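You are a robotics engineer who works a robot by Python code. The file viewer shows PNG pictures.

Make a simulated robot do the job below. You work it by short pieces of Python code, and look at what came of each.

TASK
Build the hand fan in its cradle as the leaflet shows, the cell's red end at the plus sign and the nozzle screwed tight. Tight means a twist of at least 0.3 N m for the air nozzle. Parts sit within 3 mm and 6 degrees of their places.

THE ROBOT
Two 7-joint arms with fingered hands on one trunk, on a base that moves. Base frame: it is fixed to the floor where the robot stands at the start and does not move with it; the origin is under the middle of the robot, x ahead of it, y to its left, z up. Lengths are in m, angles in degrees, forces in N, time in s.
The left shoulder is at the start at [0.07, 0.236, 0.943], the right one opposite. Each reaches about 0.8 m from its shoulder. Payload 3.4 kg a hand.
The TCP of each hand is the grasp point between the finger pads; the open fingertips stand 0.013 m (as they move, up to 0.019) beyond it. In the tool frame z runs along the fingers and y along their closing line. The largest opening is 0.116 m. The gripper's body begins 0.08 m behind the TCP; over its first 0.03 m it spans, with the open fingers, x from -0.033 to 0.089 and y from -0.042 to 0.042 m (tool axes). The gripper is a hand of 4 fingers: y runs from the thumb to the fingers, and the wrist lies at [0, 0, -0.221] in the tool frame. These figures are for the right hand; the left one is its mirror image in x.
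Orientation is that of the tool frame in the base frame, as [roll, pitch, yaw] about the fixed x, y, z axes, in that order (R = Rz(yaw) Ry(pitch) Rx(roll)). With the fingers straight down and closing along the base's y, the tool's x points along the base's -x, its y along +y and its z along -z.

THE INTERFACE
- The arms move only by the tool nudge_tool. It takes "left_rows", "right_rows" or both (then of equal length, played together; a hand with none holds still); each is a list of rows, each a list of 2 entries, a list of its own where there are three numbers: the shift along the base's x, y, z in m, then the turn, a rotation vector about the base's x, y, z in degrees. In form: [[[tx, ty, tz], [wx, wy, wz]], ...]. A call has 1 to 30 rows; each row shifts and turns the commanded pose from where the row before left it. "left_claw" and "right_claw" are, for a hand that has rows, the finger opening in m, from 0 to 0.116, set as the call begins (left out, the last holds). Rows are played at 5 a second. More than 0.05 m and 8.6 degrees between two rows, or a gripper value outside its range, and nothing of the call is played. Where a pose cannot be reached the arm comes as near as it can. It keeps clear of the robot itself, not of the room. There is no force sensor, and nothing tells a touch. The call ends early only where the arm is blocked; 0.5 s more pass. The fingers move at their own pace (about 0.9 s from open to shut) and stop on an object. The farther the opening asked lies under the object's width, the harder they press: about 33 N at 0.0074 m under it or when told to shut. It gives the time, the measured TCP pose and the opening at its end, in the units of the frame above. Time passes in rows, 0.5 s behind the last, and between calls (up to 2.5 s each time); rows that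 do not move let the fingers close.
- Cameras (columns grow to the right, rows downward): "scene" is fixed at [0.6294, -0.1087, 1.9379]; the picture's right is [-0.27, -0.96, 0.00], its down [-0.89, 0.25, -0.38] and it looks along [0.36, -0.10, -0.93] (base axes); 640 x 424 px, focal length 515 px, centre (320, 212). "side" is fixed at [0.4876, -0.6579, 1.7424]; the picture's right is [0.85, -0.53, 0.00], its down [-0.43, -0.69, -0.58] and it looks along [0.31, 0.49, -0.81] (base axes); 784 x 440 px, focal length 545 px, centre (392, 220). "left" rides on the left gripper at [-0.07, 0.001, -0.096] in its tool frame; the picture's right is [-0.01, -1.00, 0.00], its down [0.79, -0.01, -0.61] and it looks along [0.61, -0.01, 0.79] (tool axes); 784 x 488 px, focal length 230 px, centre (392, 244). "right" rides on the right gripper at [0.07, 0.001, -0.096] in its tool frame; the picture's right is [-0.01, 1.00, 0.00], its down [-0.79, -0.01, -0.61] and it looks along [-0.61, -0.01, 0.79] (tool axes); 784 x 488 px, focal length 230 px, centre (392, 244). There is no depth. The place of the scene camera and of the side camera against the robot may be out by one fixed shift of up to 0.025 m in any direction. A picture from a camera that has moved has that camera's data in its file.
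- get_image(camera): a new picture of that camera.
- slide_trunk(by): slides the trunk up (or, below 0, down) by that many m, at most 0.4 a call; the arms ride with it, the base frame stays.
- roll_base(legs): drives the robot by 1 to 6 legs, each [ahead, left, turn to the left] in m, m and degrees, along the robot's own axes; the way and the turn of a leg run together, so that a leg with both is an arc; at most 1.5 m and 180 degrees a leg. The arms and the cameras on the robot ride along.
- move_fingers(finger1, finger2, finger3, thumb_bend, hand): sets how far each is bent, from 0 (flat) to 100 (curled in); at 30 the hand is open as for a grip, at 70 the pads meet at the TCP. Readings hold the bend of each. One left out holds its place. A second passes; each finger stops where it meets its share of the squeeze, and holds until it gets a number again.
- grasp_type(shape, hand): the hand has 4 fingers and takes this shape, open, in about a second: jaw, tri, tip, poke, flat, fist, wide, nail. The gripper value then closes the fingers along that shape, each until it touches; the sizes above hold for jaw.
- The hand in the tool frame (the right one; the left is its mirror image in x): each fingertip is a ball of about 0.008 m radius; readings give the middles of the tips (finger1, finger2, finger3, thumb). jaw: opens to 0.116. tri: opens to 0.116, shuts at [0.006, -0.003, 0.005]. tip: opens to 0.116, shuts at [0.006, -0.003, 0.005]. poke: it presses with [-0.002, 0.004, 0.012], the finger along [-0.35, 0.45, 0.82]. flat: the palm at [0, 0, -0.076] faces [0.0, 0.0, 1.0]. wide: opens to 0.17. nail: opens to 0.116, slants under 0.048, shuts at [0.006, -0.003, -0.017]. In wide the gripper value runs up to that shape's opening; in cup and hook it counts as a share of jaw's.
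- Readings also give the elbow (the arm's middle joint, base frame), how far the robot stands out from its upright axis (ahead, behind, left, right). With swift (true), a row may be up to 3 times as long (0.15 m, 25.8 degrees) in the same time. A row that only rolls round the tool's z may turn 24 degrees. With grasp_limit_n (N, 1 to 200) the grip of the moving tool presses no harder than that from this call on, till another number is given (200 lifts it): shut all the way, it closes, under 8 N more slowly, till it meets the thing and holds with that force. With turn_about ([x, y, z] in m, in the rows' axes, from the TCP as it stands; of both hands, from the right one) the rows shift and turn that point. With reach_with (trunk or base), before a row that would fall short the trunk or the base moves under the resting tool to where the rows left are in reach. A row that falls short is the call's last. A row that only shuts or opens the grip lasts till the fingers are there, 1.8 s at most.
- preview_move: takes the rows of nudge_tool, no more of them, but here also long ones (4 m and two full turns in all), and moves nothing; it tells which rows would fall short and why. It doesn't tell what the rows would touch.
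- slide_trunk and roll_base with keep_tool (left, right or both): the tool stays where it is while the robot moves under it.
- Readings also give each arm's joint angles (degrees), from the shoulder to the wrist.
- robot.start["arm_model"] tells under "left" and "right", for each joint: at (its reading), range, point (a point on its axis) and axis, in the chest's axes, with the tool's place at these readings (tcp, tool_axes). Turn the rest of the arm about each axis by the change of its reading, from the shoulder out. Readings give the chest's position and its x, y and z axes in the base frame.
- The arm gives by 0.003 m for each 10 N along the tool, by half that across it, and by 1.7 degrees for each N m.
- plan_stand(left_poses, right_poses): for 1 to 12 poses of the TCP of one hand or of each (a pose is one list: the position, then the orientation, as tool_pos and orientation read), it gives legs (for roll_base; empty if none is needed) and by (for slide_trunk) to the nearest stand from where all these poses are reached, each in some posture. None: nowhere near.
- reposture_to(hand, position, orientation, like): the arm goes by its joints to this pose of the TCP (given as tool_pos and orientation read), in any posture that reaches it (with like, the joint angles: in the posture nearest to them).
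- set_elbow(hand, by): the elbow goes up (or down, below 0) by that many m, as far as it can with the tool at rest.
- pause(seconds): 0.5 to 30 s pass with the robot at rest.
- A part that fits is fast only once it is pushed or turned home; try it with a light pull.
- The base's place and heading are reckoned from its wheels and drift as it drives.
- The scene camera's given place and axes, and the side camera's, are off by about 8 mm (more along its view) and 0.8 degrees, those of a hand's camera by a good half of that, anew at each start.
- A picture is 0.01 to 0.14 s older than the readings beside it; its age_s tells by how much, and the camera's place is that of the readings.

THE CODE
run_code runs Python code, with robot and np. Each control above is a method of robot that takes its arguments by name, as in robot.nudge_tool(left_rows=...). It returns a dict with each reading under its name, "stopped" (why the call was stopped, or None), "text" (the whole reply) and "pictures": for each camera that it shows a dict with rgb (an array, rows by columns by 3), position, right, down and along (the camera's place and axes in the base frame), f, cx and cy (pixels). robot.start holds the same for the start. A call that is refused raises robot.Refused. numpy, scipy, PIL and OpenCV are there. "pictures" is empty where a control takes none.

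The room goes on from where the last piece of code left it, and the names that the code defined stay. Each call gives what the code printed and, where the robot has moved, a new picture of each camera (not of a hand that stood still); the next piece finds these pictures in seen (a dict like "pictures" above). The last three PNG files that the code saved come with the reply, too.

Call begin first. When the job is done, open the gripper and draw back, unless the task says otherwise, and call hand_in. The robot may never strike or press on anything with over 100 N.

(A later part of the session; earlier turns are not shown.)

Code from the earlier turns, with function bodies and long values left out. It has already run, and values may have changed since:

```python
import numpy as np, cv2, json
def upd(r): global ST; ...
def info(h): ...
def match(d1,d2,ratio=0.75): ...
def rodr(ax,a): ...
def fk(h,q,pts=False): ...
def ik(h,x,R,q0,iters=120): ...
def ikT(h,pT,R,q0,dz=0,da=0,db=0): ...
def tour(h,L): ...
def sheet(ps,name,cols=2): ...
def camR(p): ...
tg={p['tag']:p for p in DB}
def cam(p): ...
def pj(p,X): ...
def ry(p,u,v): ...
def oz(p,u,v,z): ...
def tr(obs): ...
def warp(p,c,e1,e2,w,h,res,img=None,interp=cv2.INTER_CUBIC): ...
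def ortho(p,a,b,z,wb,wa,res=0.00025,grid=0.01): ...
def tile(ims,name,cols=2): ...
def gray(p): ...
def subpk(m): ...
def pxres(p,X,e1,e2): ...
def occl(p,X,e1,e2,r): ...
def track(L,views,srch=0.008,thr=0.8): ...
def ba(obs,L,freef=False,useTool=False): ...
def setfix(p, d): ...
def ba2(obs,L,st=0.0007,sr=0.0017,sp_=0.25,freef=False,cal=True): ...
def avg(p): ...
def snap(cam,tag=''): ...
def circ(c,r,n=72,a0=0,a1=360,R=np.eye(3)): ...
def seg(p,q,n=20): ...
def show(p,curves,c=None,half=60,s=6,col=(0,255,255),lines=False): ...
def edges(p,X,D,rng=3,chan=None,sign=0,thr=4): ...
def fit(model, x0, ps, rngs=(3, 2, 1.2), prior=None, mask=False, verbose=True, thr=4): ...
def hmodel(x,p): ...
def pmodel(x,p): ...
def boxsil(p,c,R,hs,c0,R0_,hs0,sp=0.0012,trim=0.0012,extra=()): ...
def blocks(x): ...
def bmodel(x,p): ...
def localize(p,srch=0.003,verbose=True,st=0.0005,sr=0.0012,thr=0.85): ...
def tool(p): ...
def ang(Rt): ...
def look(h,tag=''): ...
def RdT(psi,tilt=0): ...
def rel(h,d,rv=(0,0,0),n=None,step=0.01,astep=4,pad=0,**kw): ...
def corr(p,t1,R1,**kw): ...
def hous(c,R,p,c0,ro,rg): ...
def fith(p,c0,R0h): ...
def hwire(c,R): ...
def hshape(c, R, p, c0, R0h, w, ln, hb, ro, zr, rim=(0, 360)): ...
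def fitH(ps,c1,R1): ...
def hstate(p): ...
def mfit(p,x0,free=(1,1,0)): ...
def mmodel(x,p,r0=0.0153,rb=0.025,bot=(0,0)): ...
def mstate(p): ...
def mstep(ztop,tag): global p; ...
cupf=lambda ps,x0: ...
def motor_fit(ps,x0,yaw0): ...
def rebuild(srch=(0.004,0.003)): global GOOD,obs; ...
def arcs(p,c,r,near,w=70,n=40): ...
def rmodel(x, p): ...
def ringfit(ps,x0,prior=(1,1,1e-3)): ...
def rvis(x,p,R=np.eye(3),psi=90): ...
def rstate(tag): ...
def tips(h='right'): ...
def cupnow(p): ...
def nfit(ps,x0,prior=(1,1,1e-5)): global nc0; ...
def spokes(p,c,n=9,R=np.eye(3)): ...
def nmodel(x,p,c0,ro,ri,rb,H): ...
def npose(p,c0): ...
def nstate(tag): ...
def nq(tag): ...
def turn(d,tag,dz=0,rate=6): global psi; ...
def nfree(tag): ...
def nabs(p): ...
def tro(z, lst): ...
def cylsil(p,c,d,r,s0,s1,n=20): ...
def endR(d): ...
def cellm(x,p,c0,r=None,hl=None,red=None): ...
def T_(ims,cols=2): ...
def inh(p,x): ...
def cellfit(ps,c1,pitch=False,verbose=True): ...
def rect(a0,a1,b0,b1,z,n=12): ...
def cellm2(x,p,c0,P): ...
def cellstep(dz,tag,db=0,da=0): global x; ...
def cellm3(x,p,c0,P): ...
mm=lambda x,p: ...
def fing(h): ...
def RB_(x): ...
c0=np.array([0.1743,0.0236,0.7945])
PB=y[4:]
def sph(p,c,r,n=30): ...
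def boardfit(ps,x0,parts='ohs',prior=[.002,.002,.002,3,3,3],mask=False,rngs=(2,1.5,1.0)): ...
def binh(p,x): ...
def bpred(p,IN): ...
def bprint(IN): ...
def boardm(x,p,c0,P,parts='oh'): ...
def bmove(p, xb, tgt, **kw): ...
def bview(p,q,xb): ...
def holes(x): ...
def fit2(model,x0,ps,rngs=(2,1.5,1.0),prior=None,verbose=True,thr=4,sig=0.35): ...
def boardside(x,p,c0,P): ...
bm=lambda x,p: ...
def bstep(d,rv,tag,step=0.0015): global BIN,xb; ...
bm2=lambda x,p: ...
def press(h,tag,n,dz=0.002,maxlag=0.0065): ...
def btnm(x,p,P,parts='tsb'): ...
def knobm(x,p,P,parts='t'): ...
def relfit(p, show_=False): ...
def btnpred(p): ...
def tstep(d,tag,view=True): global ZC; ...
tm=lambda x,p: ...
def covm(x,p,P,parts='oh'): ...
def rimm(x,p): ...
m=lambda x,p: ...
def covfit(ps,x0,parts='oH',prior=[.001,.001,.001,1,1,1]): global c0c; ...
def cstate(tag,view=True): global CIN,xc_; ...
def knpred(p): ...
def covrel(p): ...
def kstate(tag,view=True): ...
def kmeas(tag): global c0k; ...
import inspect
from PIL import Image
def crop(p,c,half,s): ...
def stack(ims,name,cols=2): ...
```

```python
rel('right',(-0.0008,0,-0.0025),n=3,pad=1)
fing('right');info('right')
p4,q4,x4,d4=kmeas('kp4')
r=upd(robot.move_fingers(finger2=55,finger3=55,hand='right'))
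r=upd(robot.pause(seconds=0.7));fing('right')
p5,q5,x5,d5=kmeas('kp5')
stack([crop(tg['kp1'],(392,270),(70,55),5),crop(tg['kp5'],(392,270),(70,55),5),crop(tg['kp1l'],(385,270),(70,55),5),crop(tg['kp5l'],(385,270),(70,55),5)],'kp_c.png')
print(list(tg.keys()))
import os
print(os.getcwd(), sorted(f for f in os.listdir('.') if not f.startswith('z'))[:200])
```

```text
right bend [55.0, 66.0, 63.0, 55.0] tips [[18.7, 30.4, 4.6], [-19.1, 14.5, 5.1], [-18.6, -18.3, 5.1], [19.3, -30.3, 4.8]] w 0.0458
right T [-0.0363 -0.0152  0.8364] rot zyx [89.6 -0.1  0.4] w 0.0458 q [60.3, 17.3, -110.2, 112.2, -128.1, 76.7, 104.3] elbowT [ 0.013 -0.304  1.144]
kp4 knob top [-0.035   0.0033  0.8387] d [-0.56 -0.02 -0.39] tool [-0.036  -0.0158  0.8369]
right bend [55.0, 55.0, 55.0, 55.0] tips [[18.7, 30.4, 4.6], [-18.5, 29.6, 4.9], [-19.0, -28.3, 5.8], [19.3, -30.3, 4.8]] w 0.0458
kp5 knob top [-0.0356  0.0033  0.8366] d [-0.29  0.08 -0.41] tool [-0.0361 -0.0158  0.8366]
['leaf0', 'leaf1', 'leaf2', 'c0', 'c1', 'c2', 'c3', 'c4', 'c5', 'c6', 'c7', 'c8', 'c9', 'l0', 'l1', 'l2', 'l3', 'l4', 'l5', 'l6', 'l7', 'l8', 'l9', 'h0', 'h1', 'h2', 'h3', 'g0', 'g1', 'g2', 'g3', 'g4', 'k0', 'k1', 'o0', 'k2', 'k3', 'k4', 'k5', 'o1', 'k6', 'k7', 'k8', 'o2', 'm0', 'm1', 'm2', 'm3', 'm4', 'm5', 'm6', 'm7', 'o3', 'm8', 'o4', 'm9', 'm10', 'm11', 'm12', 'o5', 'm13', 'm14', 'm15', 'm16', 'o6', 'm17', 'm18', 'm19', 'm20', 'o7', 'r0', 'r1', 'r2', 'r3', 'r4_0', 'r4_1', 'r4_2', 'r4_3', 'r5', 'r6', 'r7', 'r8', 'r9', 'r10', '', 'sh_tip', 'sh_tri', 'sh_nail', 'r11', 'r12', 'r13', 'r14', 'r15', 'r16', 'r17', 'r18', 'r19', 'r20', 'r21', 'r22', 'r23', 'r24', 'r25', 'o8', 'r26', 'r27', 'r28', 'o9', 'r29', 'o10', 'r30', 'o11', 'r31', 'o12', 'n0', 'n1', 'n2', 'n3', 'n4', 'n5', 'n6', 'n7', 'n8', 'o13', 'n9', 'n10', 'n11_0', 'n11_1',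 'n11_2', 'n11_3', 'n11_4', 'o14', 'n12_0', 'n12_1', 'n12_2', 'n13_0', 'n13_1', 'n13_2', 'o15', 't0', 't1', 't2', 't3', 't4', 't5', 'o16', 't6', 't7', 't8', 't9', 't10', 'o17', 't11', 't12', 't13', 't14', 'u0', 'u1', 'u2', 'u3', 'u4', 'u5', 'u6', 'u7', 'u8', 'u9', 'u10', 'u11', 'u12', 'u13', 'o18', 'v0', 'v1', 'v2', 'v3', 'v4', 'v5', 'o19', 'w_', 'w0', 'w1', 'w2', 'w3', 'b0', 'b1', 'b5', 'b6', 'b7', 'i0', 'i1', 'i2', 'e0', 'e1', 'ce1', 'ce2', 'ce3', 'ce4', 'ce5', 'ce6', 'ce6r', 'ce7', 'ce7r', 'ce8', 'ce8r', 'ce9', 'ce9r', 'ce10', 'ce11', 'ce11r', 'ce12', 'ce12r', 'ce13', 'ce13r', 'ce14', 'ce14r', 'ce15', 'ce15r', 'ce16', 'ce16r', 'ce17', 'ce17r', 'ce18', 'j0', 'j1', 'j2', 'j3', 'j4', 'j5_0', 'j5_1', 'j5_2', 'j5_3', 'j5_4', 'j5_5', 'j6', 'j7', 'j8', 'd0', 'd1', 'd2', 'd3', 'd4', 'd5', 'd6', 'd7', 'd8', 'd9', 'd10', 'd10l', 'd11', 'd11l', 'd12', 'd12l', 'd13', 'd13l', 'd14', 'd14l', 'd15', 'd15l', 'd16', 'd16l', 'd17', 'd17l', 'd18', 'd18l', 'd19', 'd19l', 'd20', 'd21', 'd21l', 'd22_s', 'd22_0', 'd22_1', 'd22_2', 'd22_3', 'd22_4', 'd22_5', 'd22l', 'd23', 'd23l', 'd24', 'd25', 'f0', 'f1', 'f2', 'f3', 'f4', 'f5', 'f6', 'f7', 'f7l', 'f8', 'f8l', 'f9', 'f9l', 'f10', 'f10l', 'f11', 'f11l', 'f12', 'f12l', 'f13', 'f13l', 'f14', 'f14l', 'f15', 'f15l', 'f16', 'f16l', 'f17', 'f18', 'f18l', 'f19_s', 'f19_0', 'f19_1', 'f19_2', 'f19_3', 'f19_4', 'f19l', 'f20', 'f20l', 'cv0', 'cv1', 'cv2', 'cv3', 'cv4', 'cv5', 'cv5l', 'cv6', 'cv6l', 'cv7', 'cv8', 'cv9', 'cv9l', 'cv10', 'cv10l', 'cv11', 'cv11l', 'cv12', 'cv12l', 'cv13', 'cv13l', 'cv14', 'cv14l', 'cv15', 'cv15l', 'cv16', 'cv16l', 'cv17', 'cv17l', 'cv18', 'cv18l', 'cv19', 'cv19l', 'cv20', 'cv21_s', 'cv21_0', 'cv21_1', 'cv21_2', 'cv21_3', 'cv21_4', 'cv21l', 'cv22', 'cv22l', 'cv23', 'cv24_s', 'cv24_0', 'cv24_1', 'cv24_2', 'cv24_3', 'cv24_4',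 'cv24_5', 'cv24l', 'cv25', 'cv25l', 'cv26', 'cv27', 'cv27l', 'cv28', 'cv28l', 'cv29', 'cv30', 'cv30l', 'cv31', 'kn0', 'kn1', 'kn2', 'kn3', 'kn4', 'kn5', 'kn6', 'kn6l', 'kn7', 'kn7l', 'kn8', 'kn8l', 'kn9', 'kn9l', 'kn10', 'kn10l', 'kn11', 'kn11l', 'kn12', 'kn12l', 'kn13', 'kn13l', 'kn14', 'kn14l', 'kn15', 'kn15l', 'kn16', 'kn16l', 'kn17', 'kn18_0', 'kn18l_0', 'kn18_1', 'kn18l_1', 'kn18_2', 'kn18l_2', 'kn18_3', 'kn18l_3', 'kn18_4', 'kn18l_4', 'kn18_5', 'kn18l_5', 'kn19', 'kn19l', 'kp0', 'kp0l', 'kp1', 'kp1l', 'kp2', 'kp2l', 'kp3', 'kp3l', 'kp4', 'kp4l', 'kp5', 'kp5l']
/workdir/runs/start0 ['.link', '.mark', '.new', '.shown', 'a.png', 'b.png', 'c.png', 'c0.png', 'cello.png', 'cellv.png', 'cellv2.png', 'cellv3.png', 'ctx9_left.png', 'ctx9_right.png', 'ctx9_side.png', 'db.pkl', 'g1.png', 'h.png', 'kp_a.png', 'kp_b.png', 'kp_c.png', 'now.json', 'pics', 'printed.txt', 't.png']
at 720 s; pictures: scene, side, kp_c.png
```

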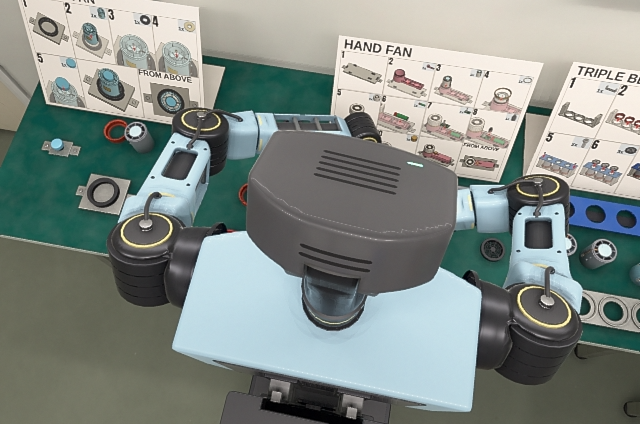

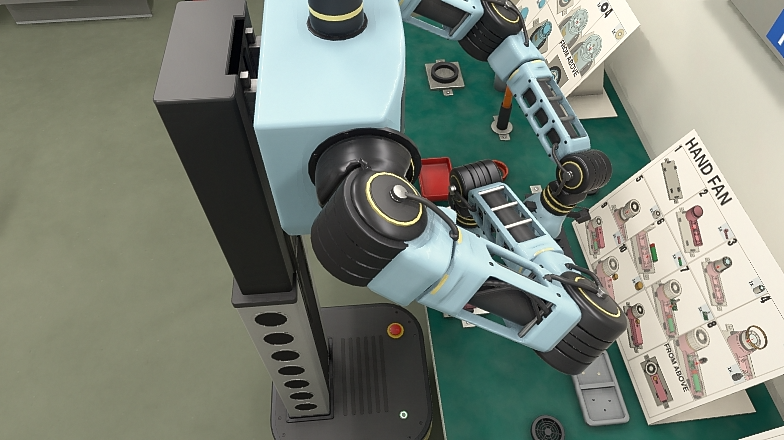

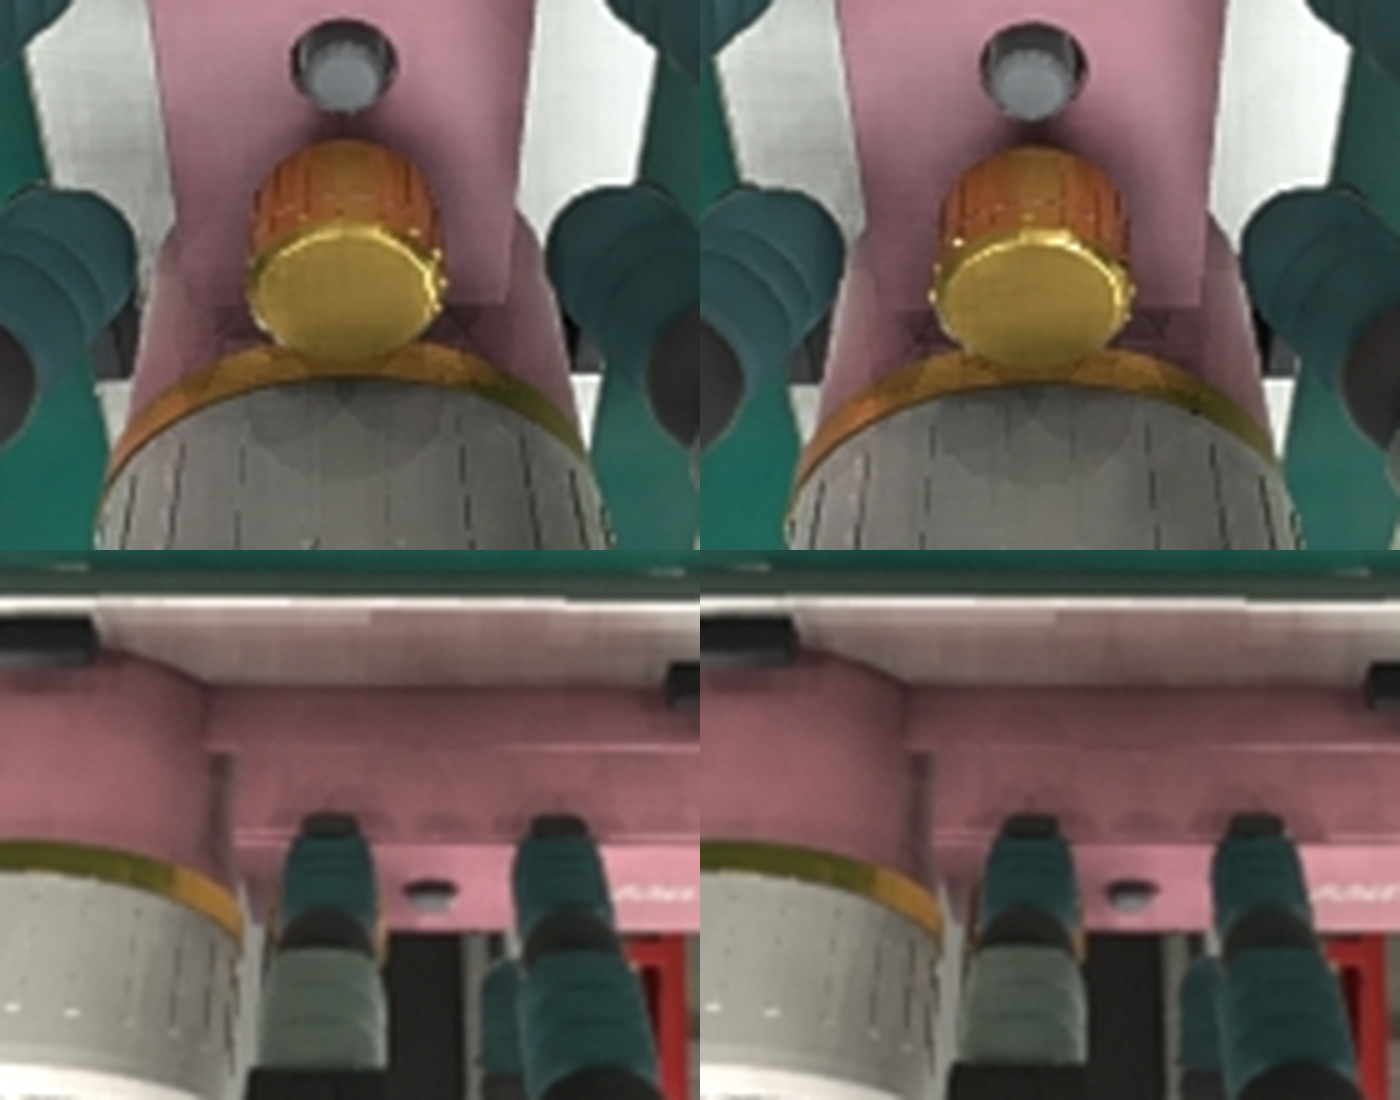

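```python
for t in ('leaf0','leaf1','leaf2'):
    p=tg[t];im=Image.fromarray(p['rgb']);print(t,im.size)
stack([Image.fromarray(tg[t]['rgb']).rotate(180).resize((1568,976),Image.LANCZOS) for t in ('leaf1',)],'lf_a.png',1)
stack([Image.fromarray(tg[t]['rgb']).rotate(180).resize((1568,976),Image.LANCZOS) for t in ('leaf2',)],'lf_b.png',1)
stack([Image.fromarray(tg[t]['rgb']) for t in ('i0','j8','d3','d19','d24','d25')],'bd_a.png',2)
```

```text
leaf0 (784, 488)
leaf1 (784, 488)
leaf2 (784, 488)
at 720 s; pictures: lf_a.png, lf_b.png, bd_a.png
```

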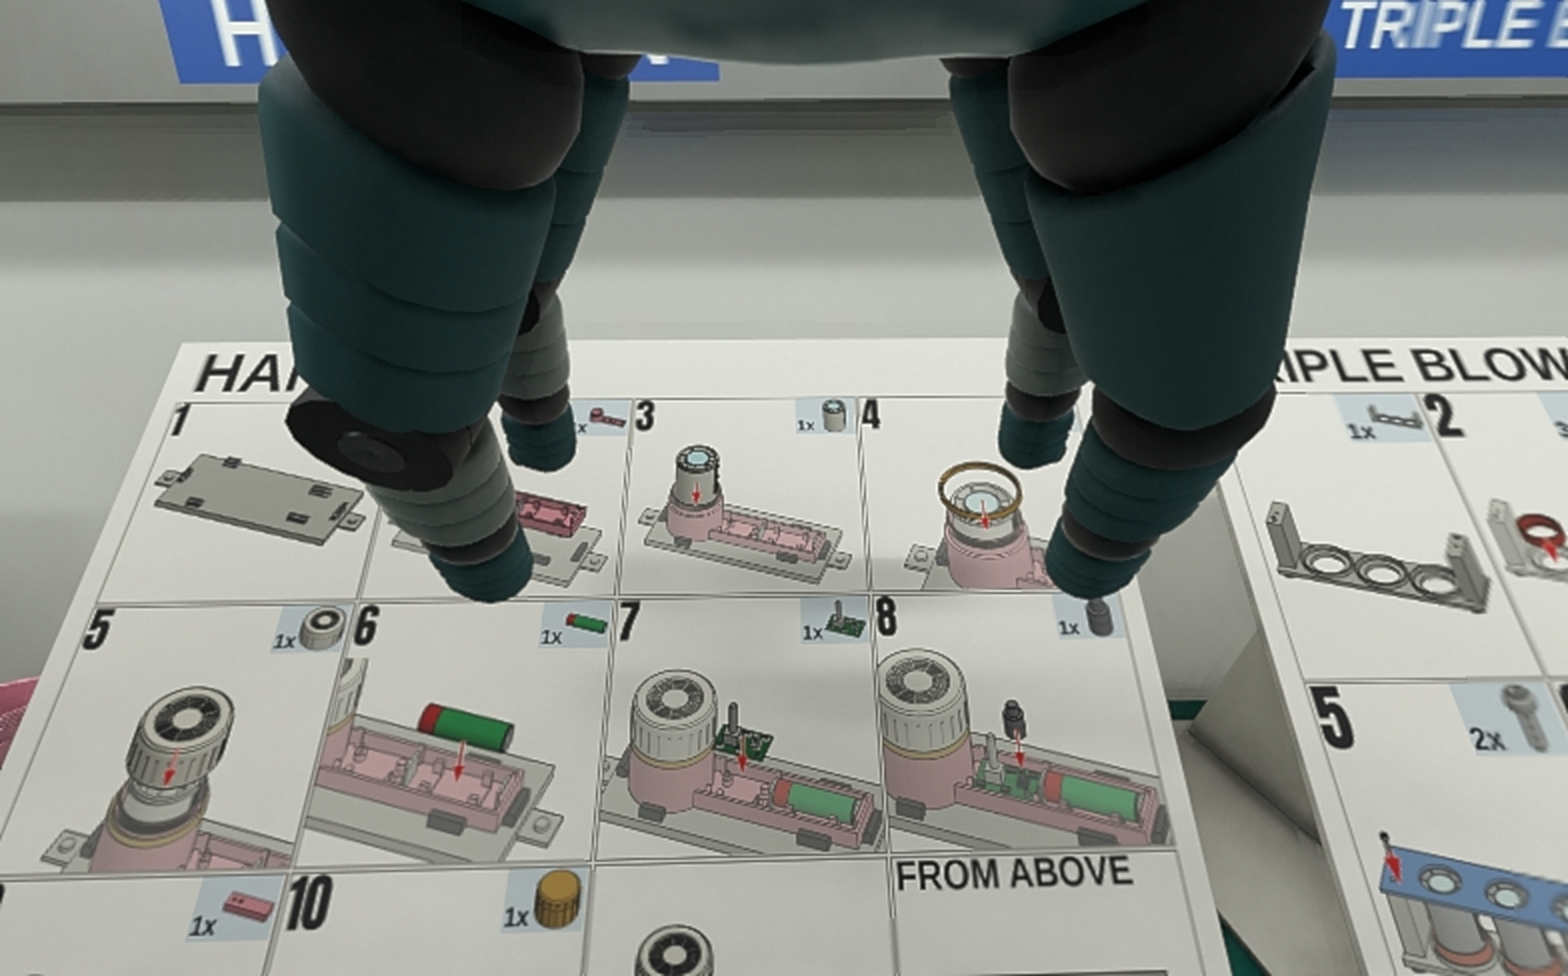

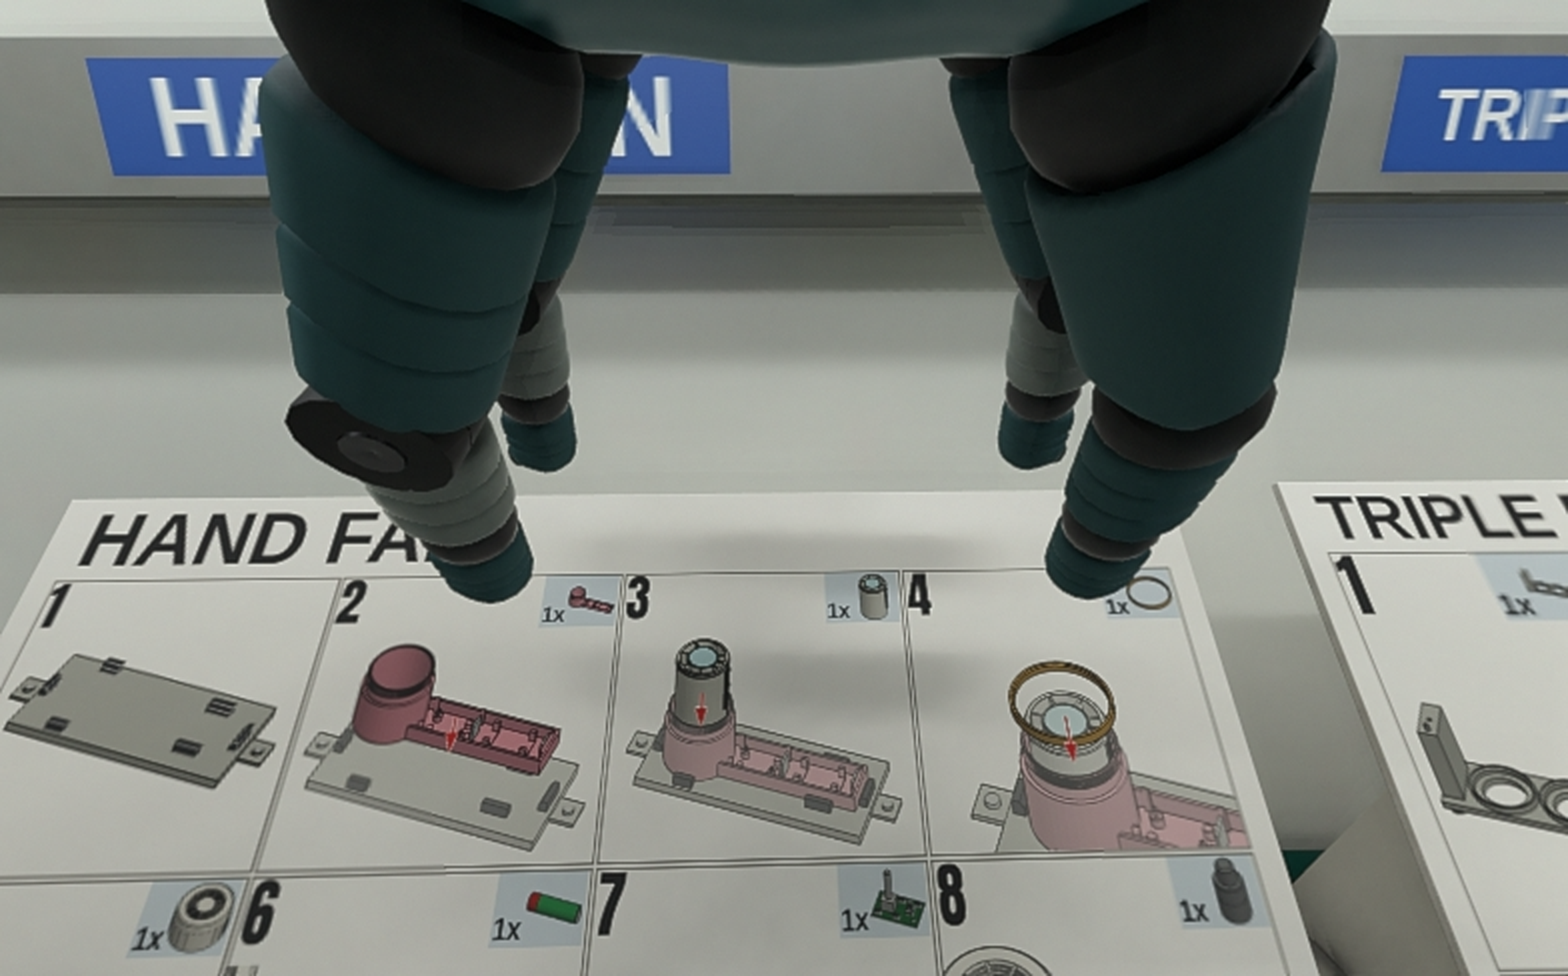

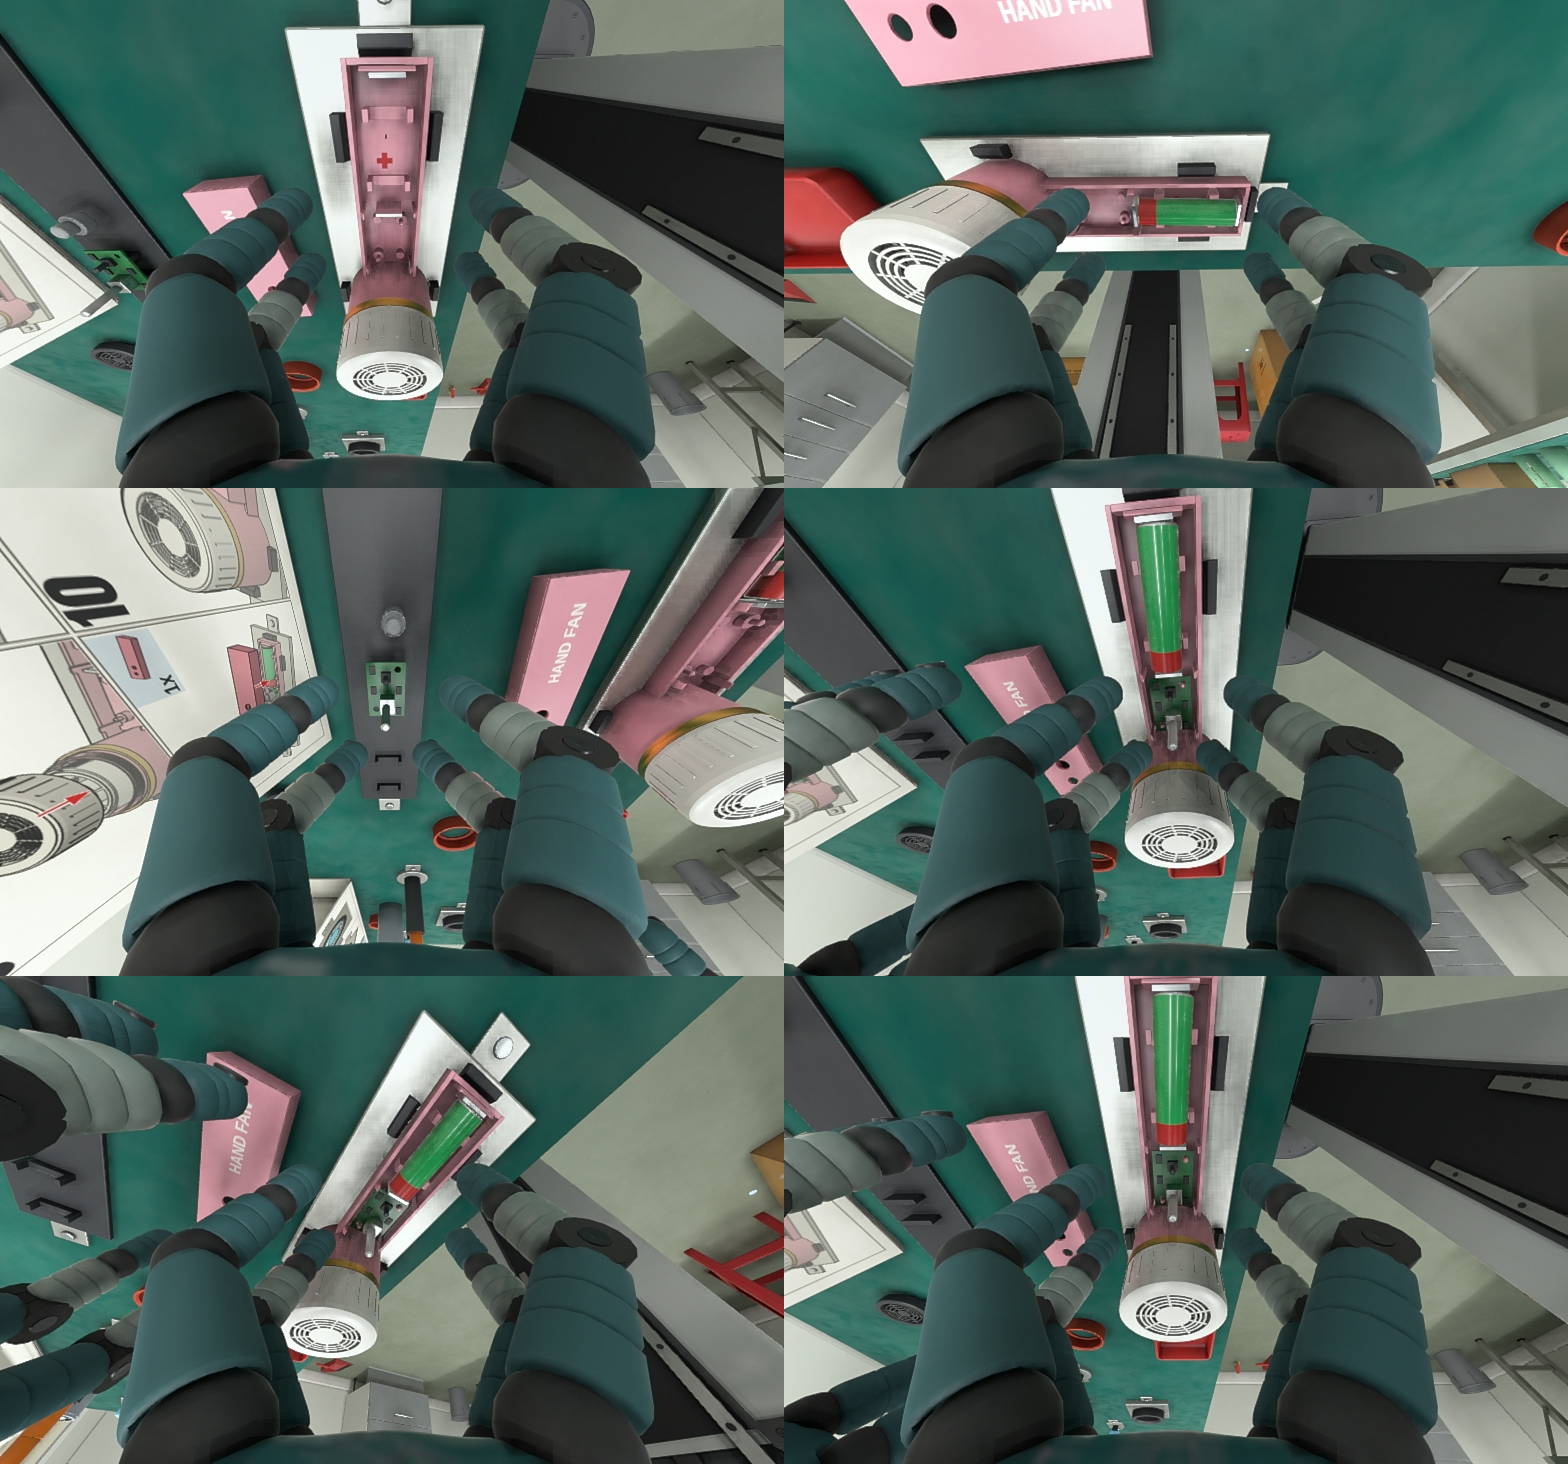

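```python
stack([crop(tg['i0'],(388,235),(50,50),7),crop(tg['d3'],(386,205),(50,50),7),crop(tg['d19'],(388,220),(50,50),7),crop(tg['d25'],(388,205),(50,50),7)],'bd_b.png',2)
stack([Image.fromarray(tg[t]['rgb']) for t in ('d20','d21l','d23','d23l','f20','f20l')],'bd_c.png',2)
stack([Image.fromarray(tg[t]['rgb']).rotate(180).resize((1568,976),Image.LANCZOS) for t in ('leaf0',)],'lf_c.png',1)
```

```text
at 720 s; pictures: bd_b.png, bd_c.png, lf_c.png
```

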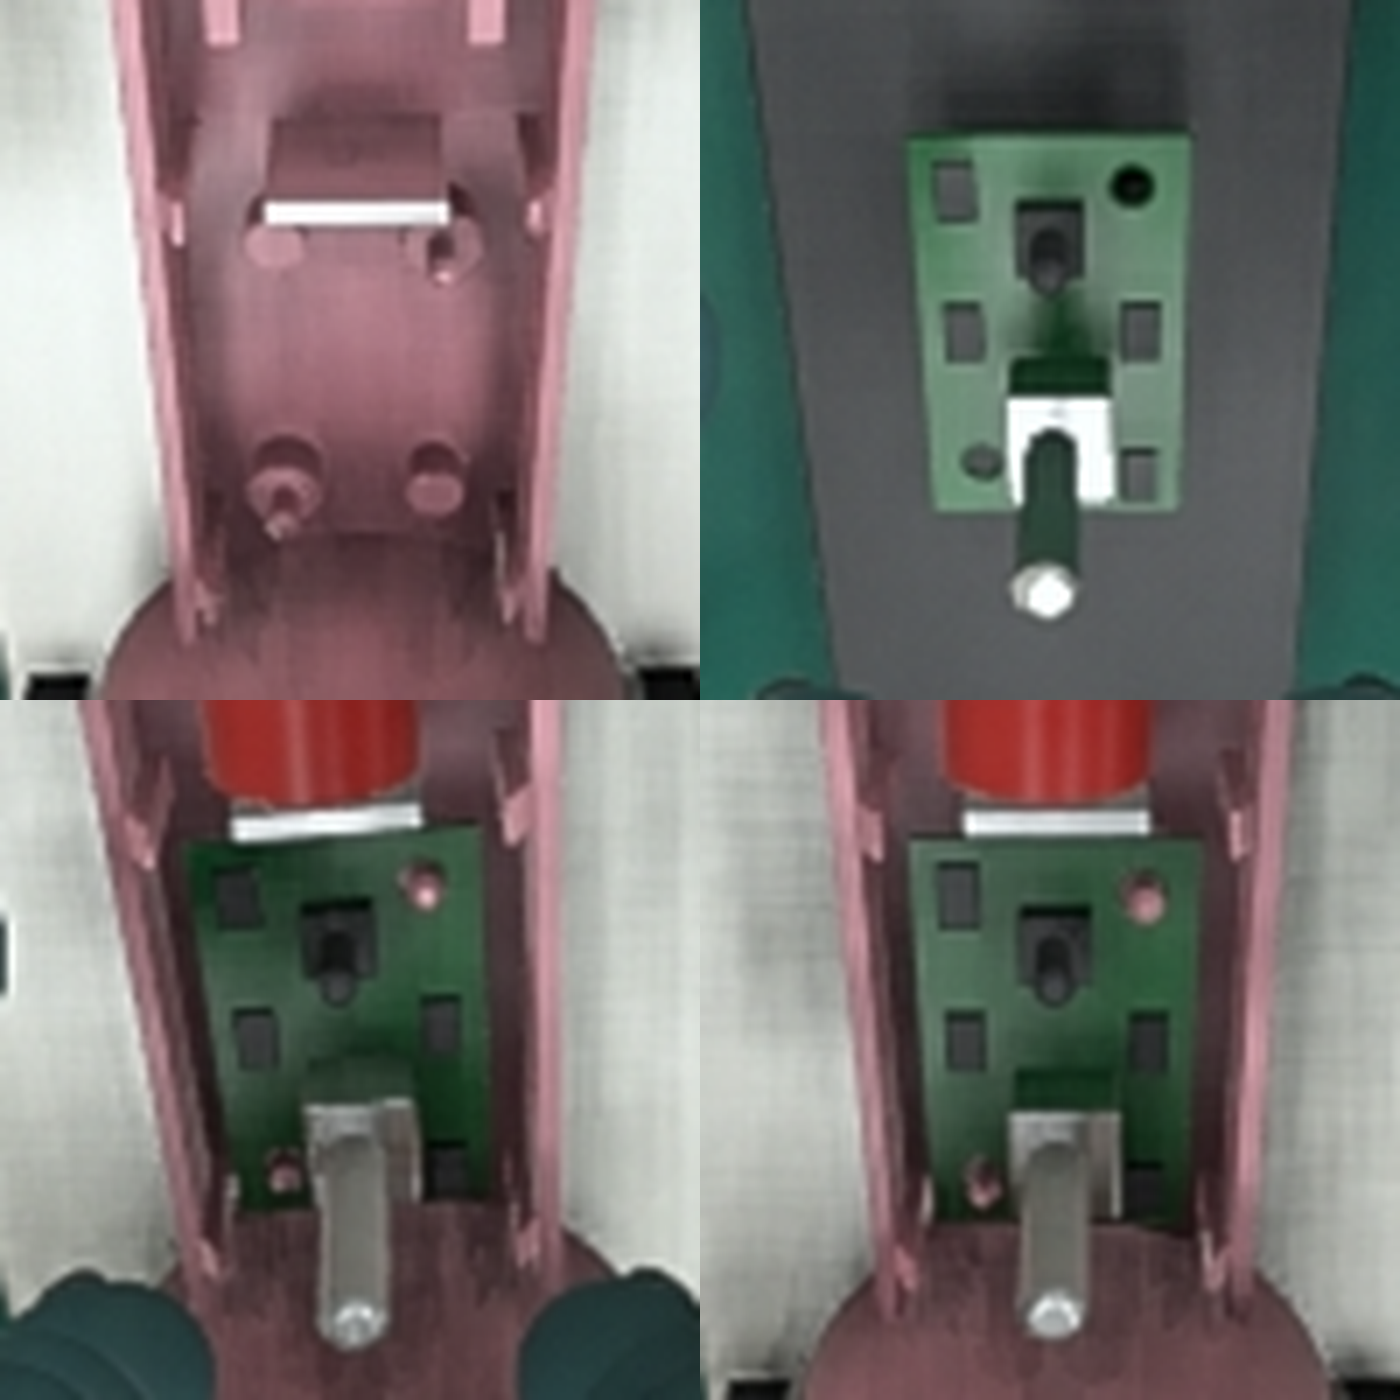

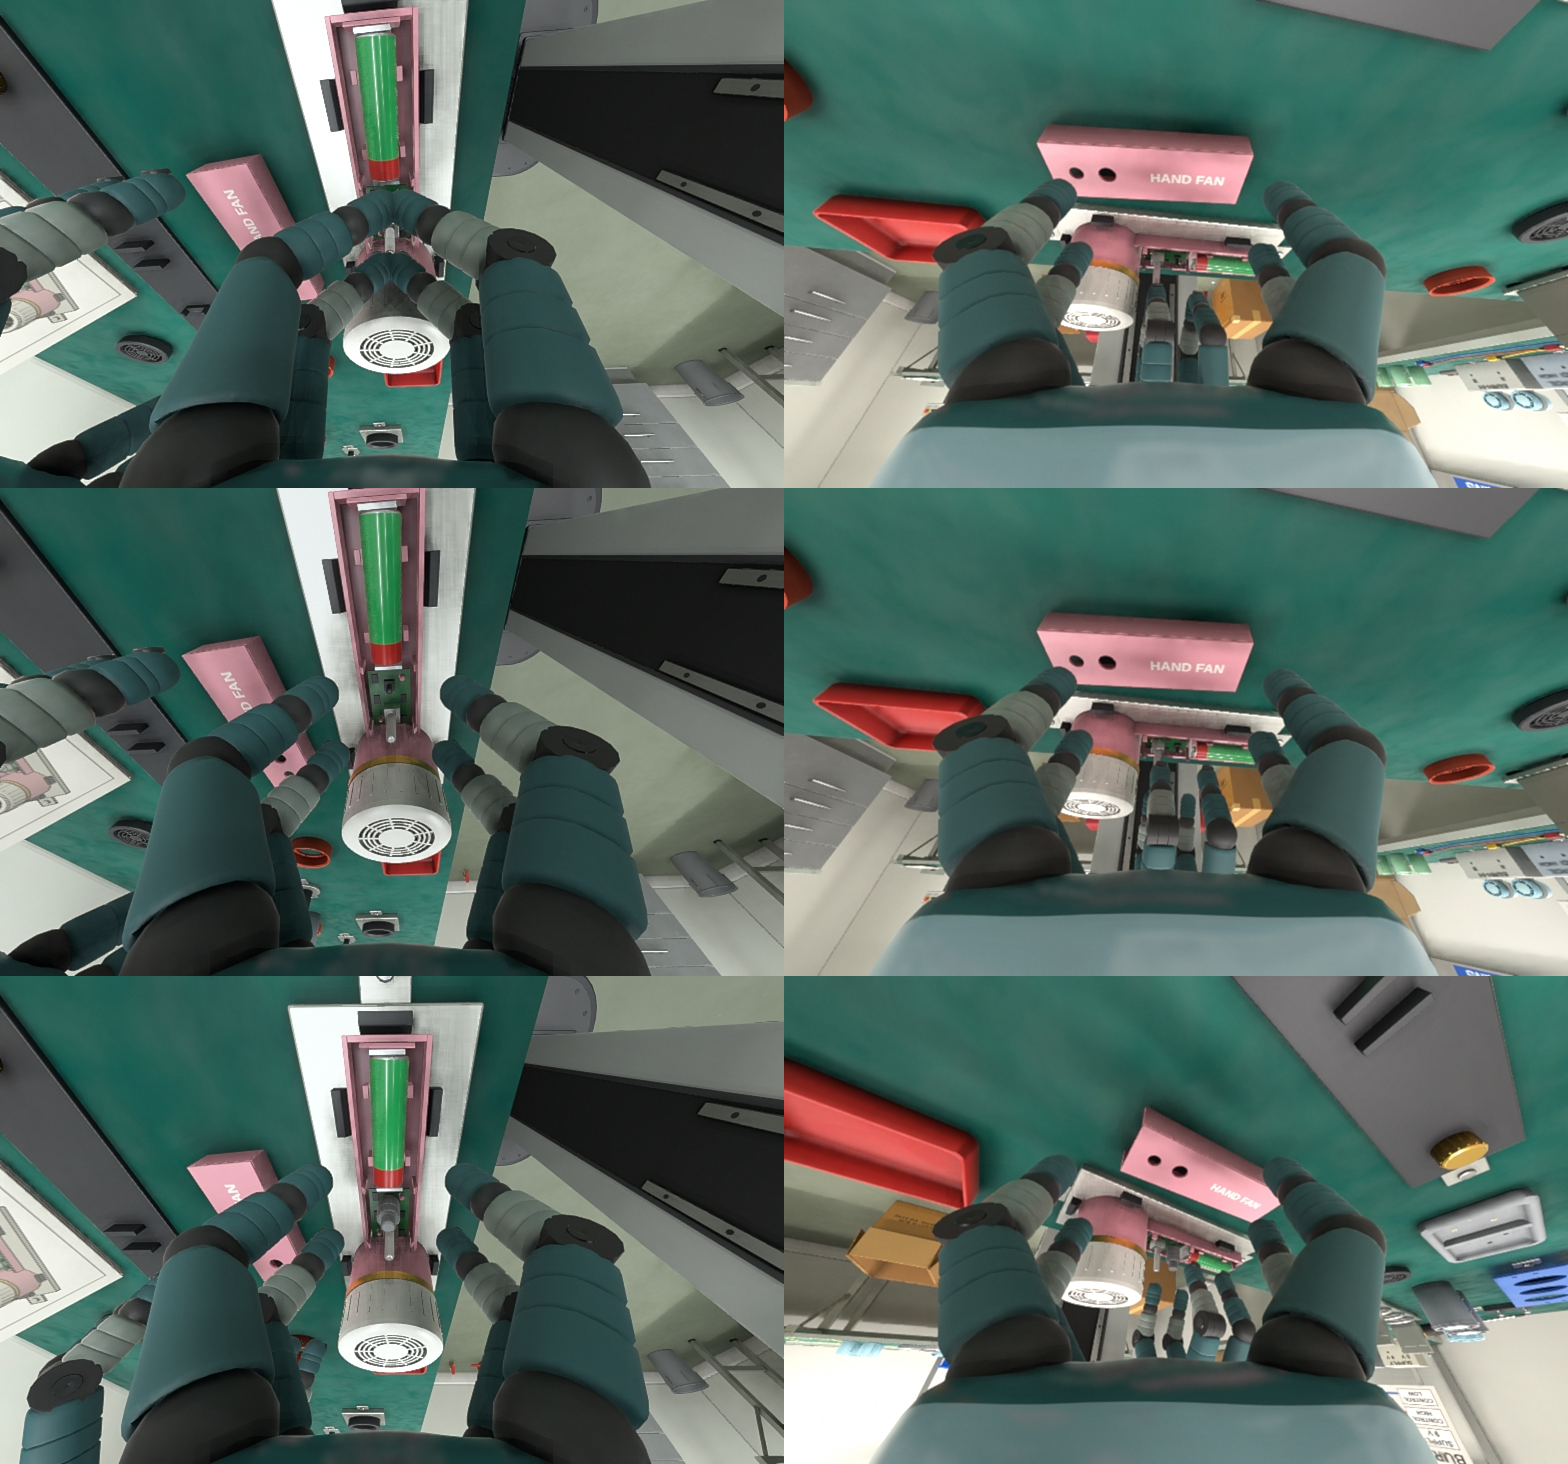

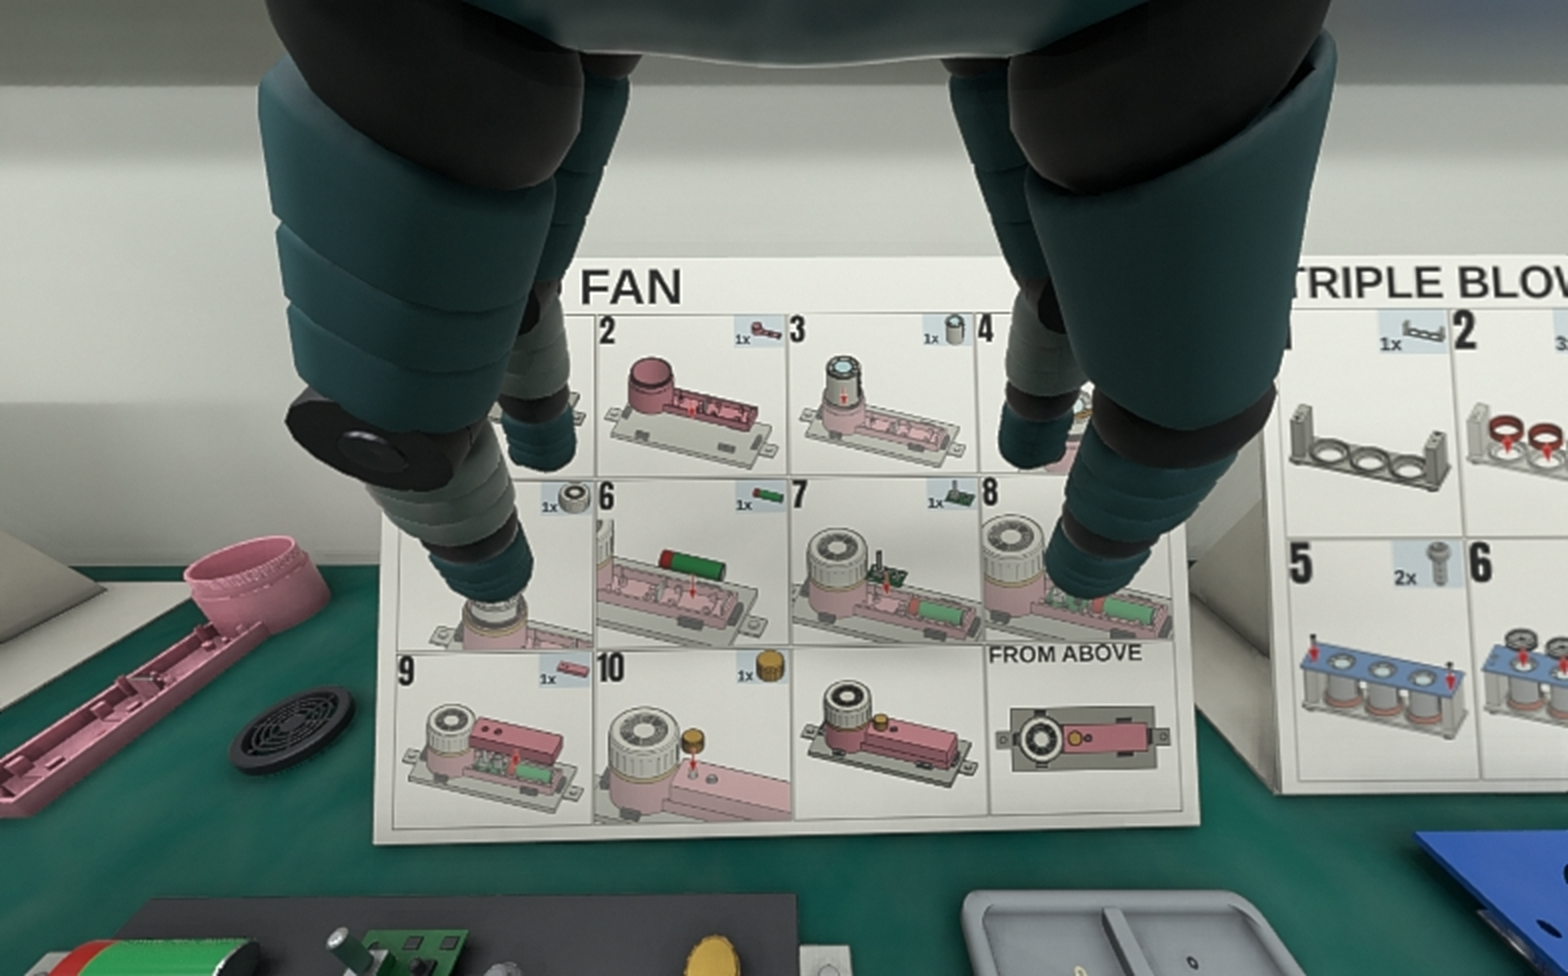

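```python
G_=dict(globals())
print('PB',PB,'c0',c0)
for k,v in G_.items():
    if isinstance(v,np.ndarray) and v.size<=8 and v.dtype.kind=='f' and v.size>=3 and 0.785<v.ravel()[2]<0.812 and abs(v.ravel()[0]+0.036)<0.02: print(k,v)
for t in ('i0','i1','i2','e0','e1','ce18','j0','j1','j2','j6','j7','j8','b5','b6','b7','d18','d19','d23','d24','d25','f20'):
    p=tg[t];o,R,f_=cam(p);u=pj(p,np.array([[-0.036,-0.008,0.797]]))[0]
    print(t,p['cam'],o.round(4),u.round(0))
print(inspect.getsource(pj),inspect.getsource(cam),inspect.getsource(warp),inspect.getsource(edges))
```

```text
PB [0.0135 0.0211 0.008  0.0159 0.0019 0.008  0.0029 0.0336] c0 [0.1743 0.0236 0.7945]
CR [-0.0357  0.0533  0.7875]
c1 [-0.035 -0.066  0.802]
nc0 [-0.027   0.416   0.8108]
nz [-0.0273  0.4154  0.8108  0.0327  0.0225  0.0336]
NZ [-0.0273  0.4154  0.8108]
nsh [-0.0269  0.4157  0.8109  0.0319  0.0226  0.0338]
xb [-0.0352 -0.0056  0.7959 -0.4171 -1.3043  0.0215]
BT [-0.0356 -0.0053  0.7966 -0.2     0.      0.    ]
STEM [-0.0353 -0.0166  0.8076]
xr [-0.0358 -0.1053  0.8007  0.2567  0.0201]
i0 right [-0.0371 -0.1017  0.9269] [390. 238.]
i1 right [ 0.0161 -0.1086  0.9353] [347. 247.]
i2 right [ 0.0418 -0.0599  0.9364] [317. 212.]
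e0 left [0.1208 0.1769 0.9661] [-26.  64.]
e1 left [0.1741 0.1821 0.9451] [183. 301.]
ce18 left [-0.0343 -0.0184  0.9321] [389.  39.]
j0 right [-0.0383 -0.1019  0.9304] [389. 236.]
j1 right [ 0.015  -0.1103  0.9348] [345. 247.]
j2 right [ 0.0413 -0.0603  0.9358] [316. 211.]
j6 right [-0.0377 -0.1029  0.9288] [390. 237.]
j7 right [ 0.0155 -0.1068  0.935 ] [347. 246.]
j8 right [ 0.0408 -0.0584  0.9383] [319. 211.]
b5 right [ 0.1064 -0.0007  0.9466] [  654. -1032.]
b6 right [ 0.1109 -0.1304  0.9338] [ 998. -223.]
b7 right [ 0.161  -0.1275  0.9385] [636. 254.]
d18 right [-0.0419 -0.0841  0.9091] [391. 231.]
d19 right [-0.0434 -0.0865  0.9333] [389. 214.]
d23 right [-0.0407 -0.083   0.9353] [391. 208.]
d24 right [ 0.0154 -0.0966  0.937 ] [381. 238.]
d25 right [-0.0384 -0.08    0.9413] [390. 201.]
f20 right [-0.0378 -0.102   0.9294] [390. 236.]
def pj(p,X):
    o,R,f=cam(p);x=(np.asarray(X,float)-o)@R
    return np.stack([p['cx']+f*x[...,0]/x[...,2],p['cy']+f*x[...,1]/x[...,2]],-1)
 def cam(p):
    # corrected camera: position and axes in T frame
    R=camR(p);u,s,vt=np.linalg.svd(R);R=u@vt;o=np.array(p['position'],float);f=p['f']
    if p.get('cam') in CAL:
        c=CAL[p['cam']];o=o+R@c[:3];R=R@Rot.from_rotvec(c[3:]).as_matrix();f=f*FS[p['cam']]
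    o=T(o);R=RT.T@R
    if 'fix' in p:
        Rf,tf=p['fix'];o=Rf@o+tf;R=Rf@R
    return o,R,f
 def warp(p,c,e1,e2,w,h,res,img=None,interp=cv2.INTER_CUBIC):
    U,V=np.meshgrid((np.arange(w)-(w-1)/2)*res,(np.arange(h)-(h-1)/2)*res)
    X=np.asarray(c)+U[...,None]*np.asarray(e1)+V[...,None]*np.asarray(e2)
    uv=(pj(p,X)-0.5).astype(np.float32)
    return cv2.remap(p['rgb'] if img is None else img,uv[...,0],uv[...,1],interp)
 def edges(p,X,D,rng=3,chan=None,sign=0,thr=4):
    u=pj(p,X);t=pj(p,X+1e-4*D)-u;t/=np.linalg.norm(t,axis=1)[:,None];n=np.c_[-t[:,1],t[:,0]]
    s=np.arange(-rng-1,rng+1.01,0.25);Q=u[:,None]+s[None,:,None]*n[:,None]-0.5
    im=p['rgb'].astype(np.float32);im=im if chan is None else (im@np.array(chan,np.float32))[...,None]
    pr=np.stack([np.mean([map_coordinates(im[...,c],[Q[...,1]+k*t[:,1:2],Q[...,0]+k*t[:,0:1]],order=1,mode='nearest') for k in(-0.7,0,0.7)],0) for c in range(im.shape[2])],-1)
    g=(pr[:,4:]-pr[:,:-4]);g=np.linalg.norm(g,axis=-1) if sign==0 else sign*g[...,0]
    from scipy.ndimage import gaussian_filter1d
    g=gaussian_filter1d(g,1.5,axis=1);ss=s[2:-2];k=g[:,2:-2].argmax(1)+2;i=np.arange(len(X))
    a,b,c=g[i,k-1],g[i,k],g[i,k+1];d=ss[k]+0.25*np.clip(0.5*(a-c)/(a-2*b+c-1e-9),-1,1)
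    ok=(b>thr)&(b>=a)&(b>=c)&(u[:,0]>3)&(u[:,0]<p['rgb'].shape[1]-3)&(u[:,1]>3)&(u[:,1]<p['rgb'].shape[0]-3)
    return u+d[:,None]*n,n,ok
at 720 s; pictures: none, as the robot has not moved
```

```python
def onz(p,u,v,z):
    o,R,f_=cam(p);d=R@np.array([(u-p['cx'])/f_,(v-p['cy'])/f_,1]);return o+d*(z-o[2])/d[2]
for z in (0.792,0.794,0.796):
    print(z,[onz(tg['i0'],u,v,z).round(4).tolist() for u,v in((377.0,220.3),(401.6,219.7),(378.4,254.6),(400.1,255.0))])
ims=[]
for t in ('i0','i1','i2','j6','j7','j8'):
    p=tg[t];cs=[]
    for (u,v),r in zip(((377.0,220.3),(401.6,219.7),(378.4,254.6),(400.1,255.0)),(0.003,0.0038,0.0038,0.003)):
        cs.append(circ(onz(tg['i0'],u,v,0.794),r,12))
    im=show(p,cs,c=[-0.036,-0.006,0.795],half=36,s=7)
    im=np.clip(255*(im/255.)**0.7,0,255).astype(np.uint8);ims.append(im)
T_(ims,3)
```

```text
0.792 [[-0.0275, -0.0193, 0.792], [-0.0443, -0.0196, 0.792], [-0.0272, 0.0112, 0.792], [-0.0438, 0.0118, 0.792]]
0.794 [[-0.0277, -0.0206, 0.794], [-0.0442, -0.0209, 0.794], [-0.0274, 0.0095, 0.794], [-0.0437, 0.0101, 0.794]]
0.796 [[-0.0278, -0.0218, 0.796], [-0.0441, -0.0221, 0.796], [-0.0275, 0.0078, 0.796], [-0.0436, 0.0084, 0.796]]
at 720 s; pictures: z094.png
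```

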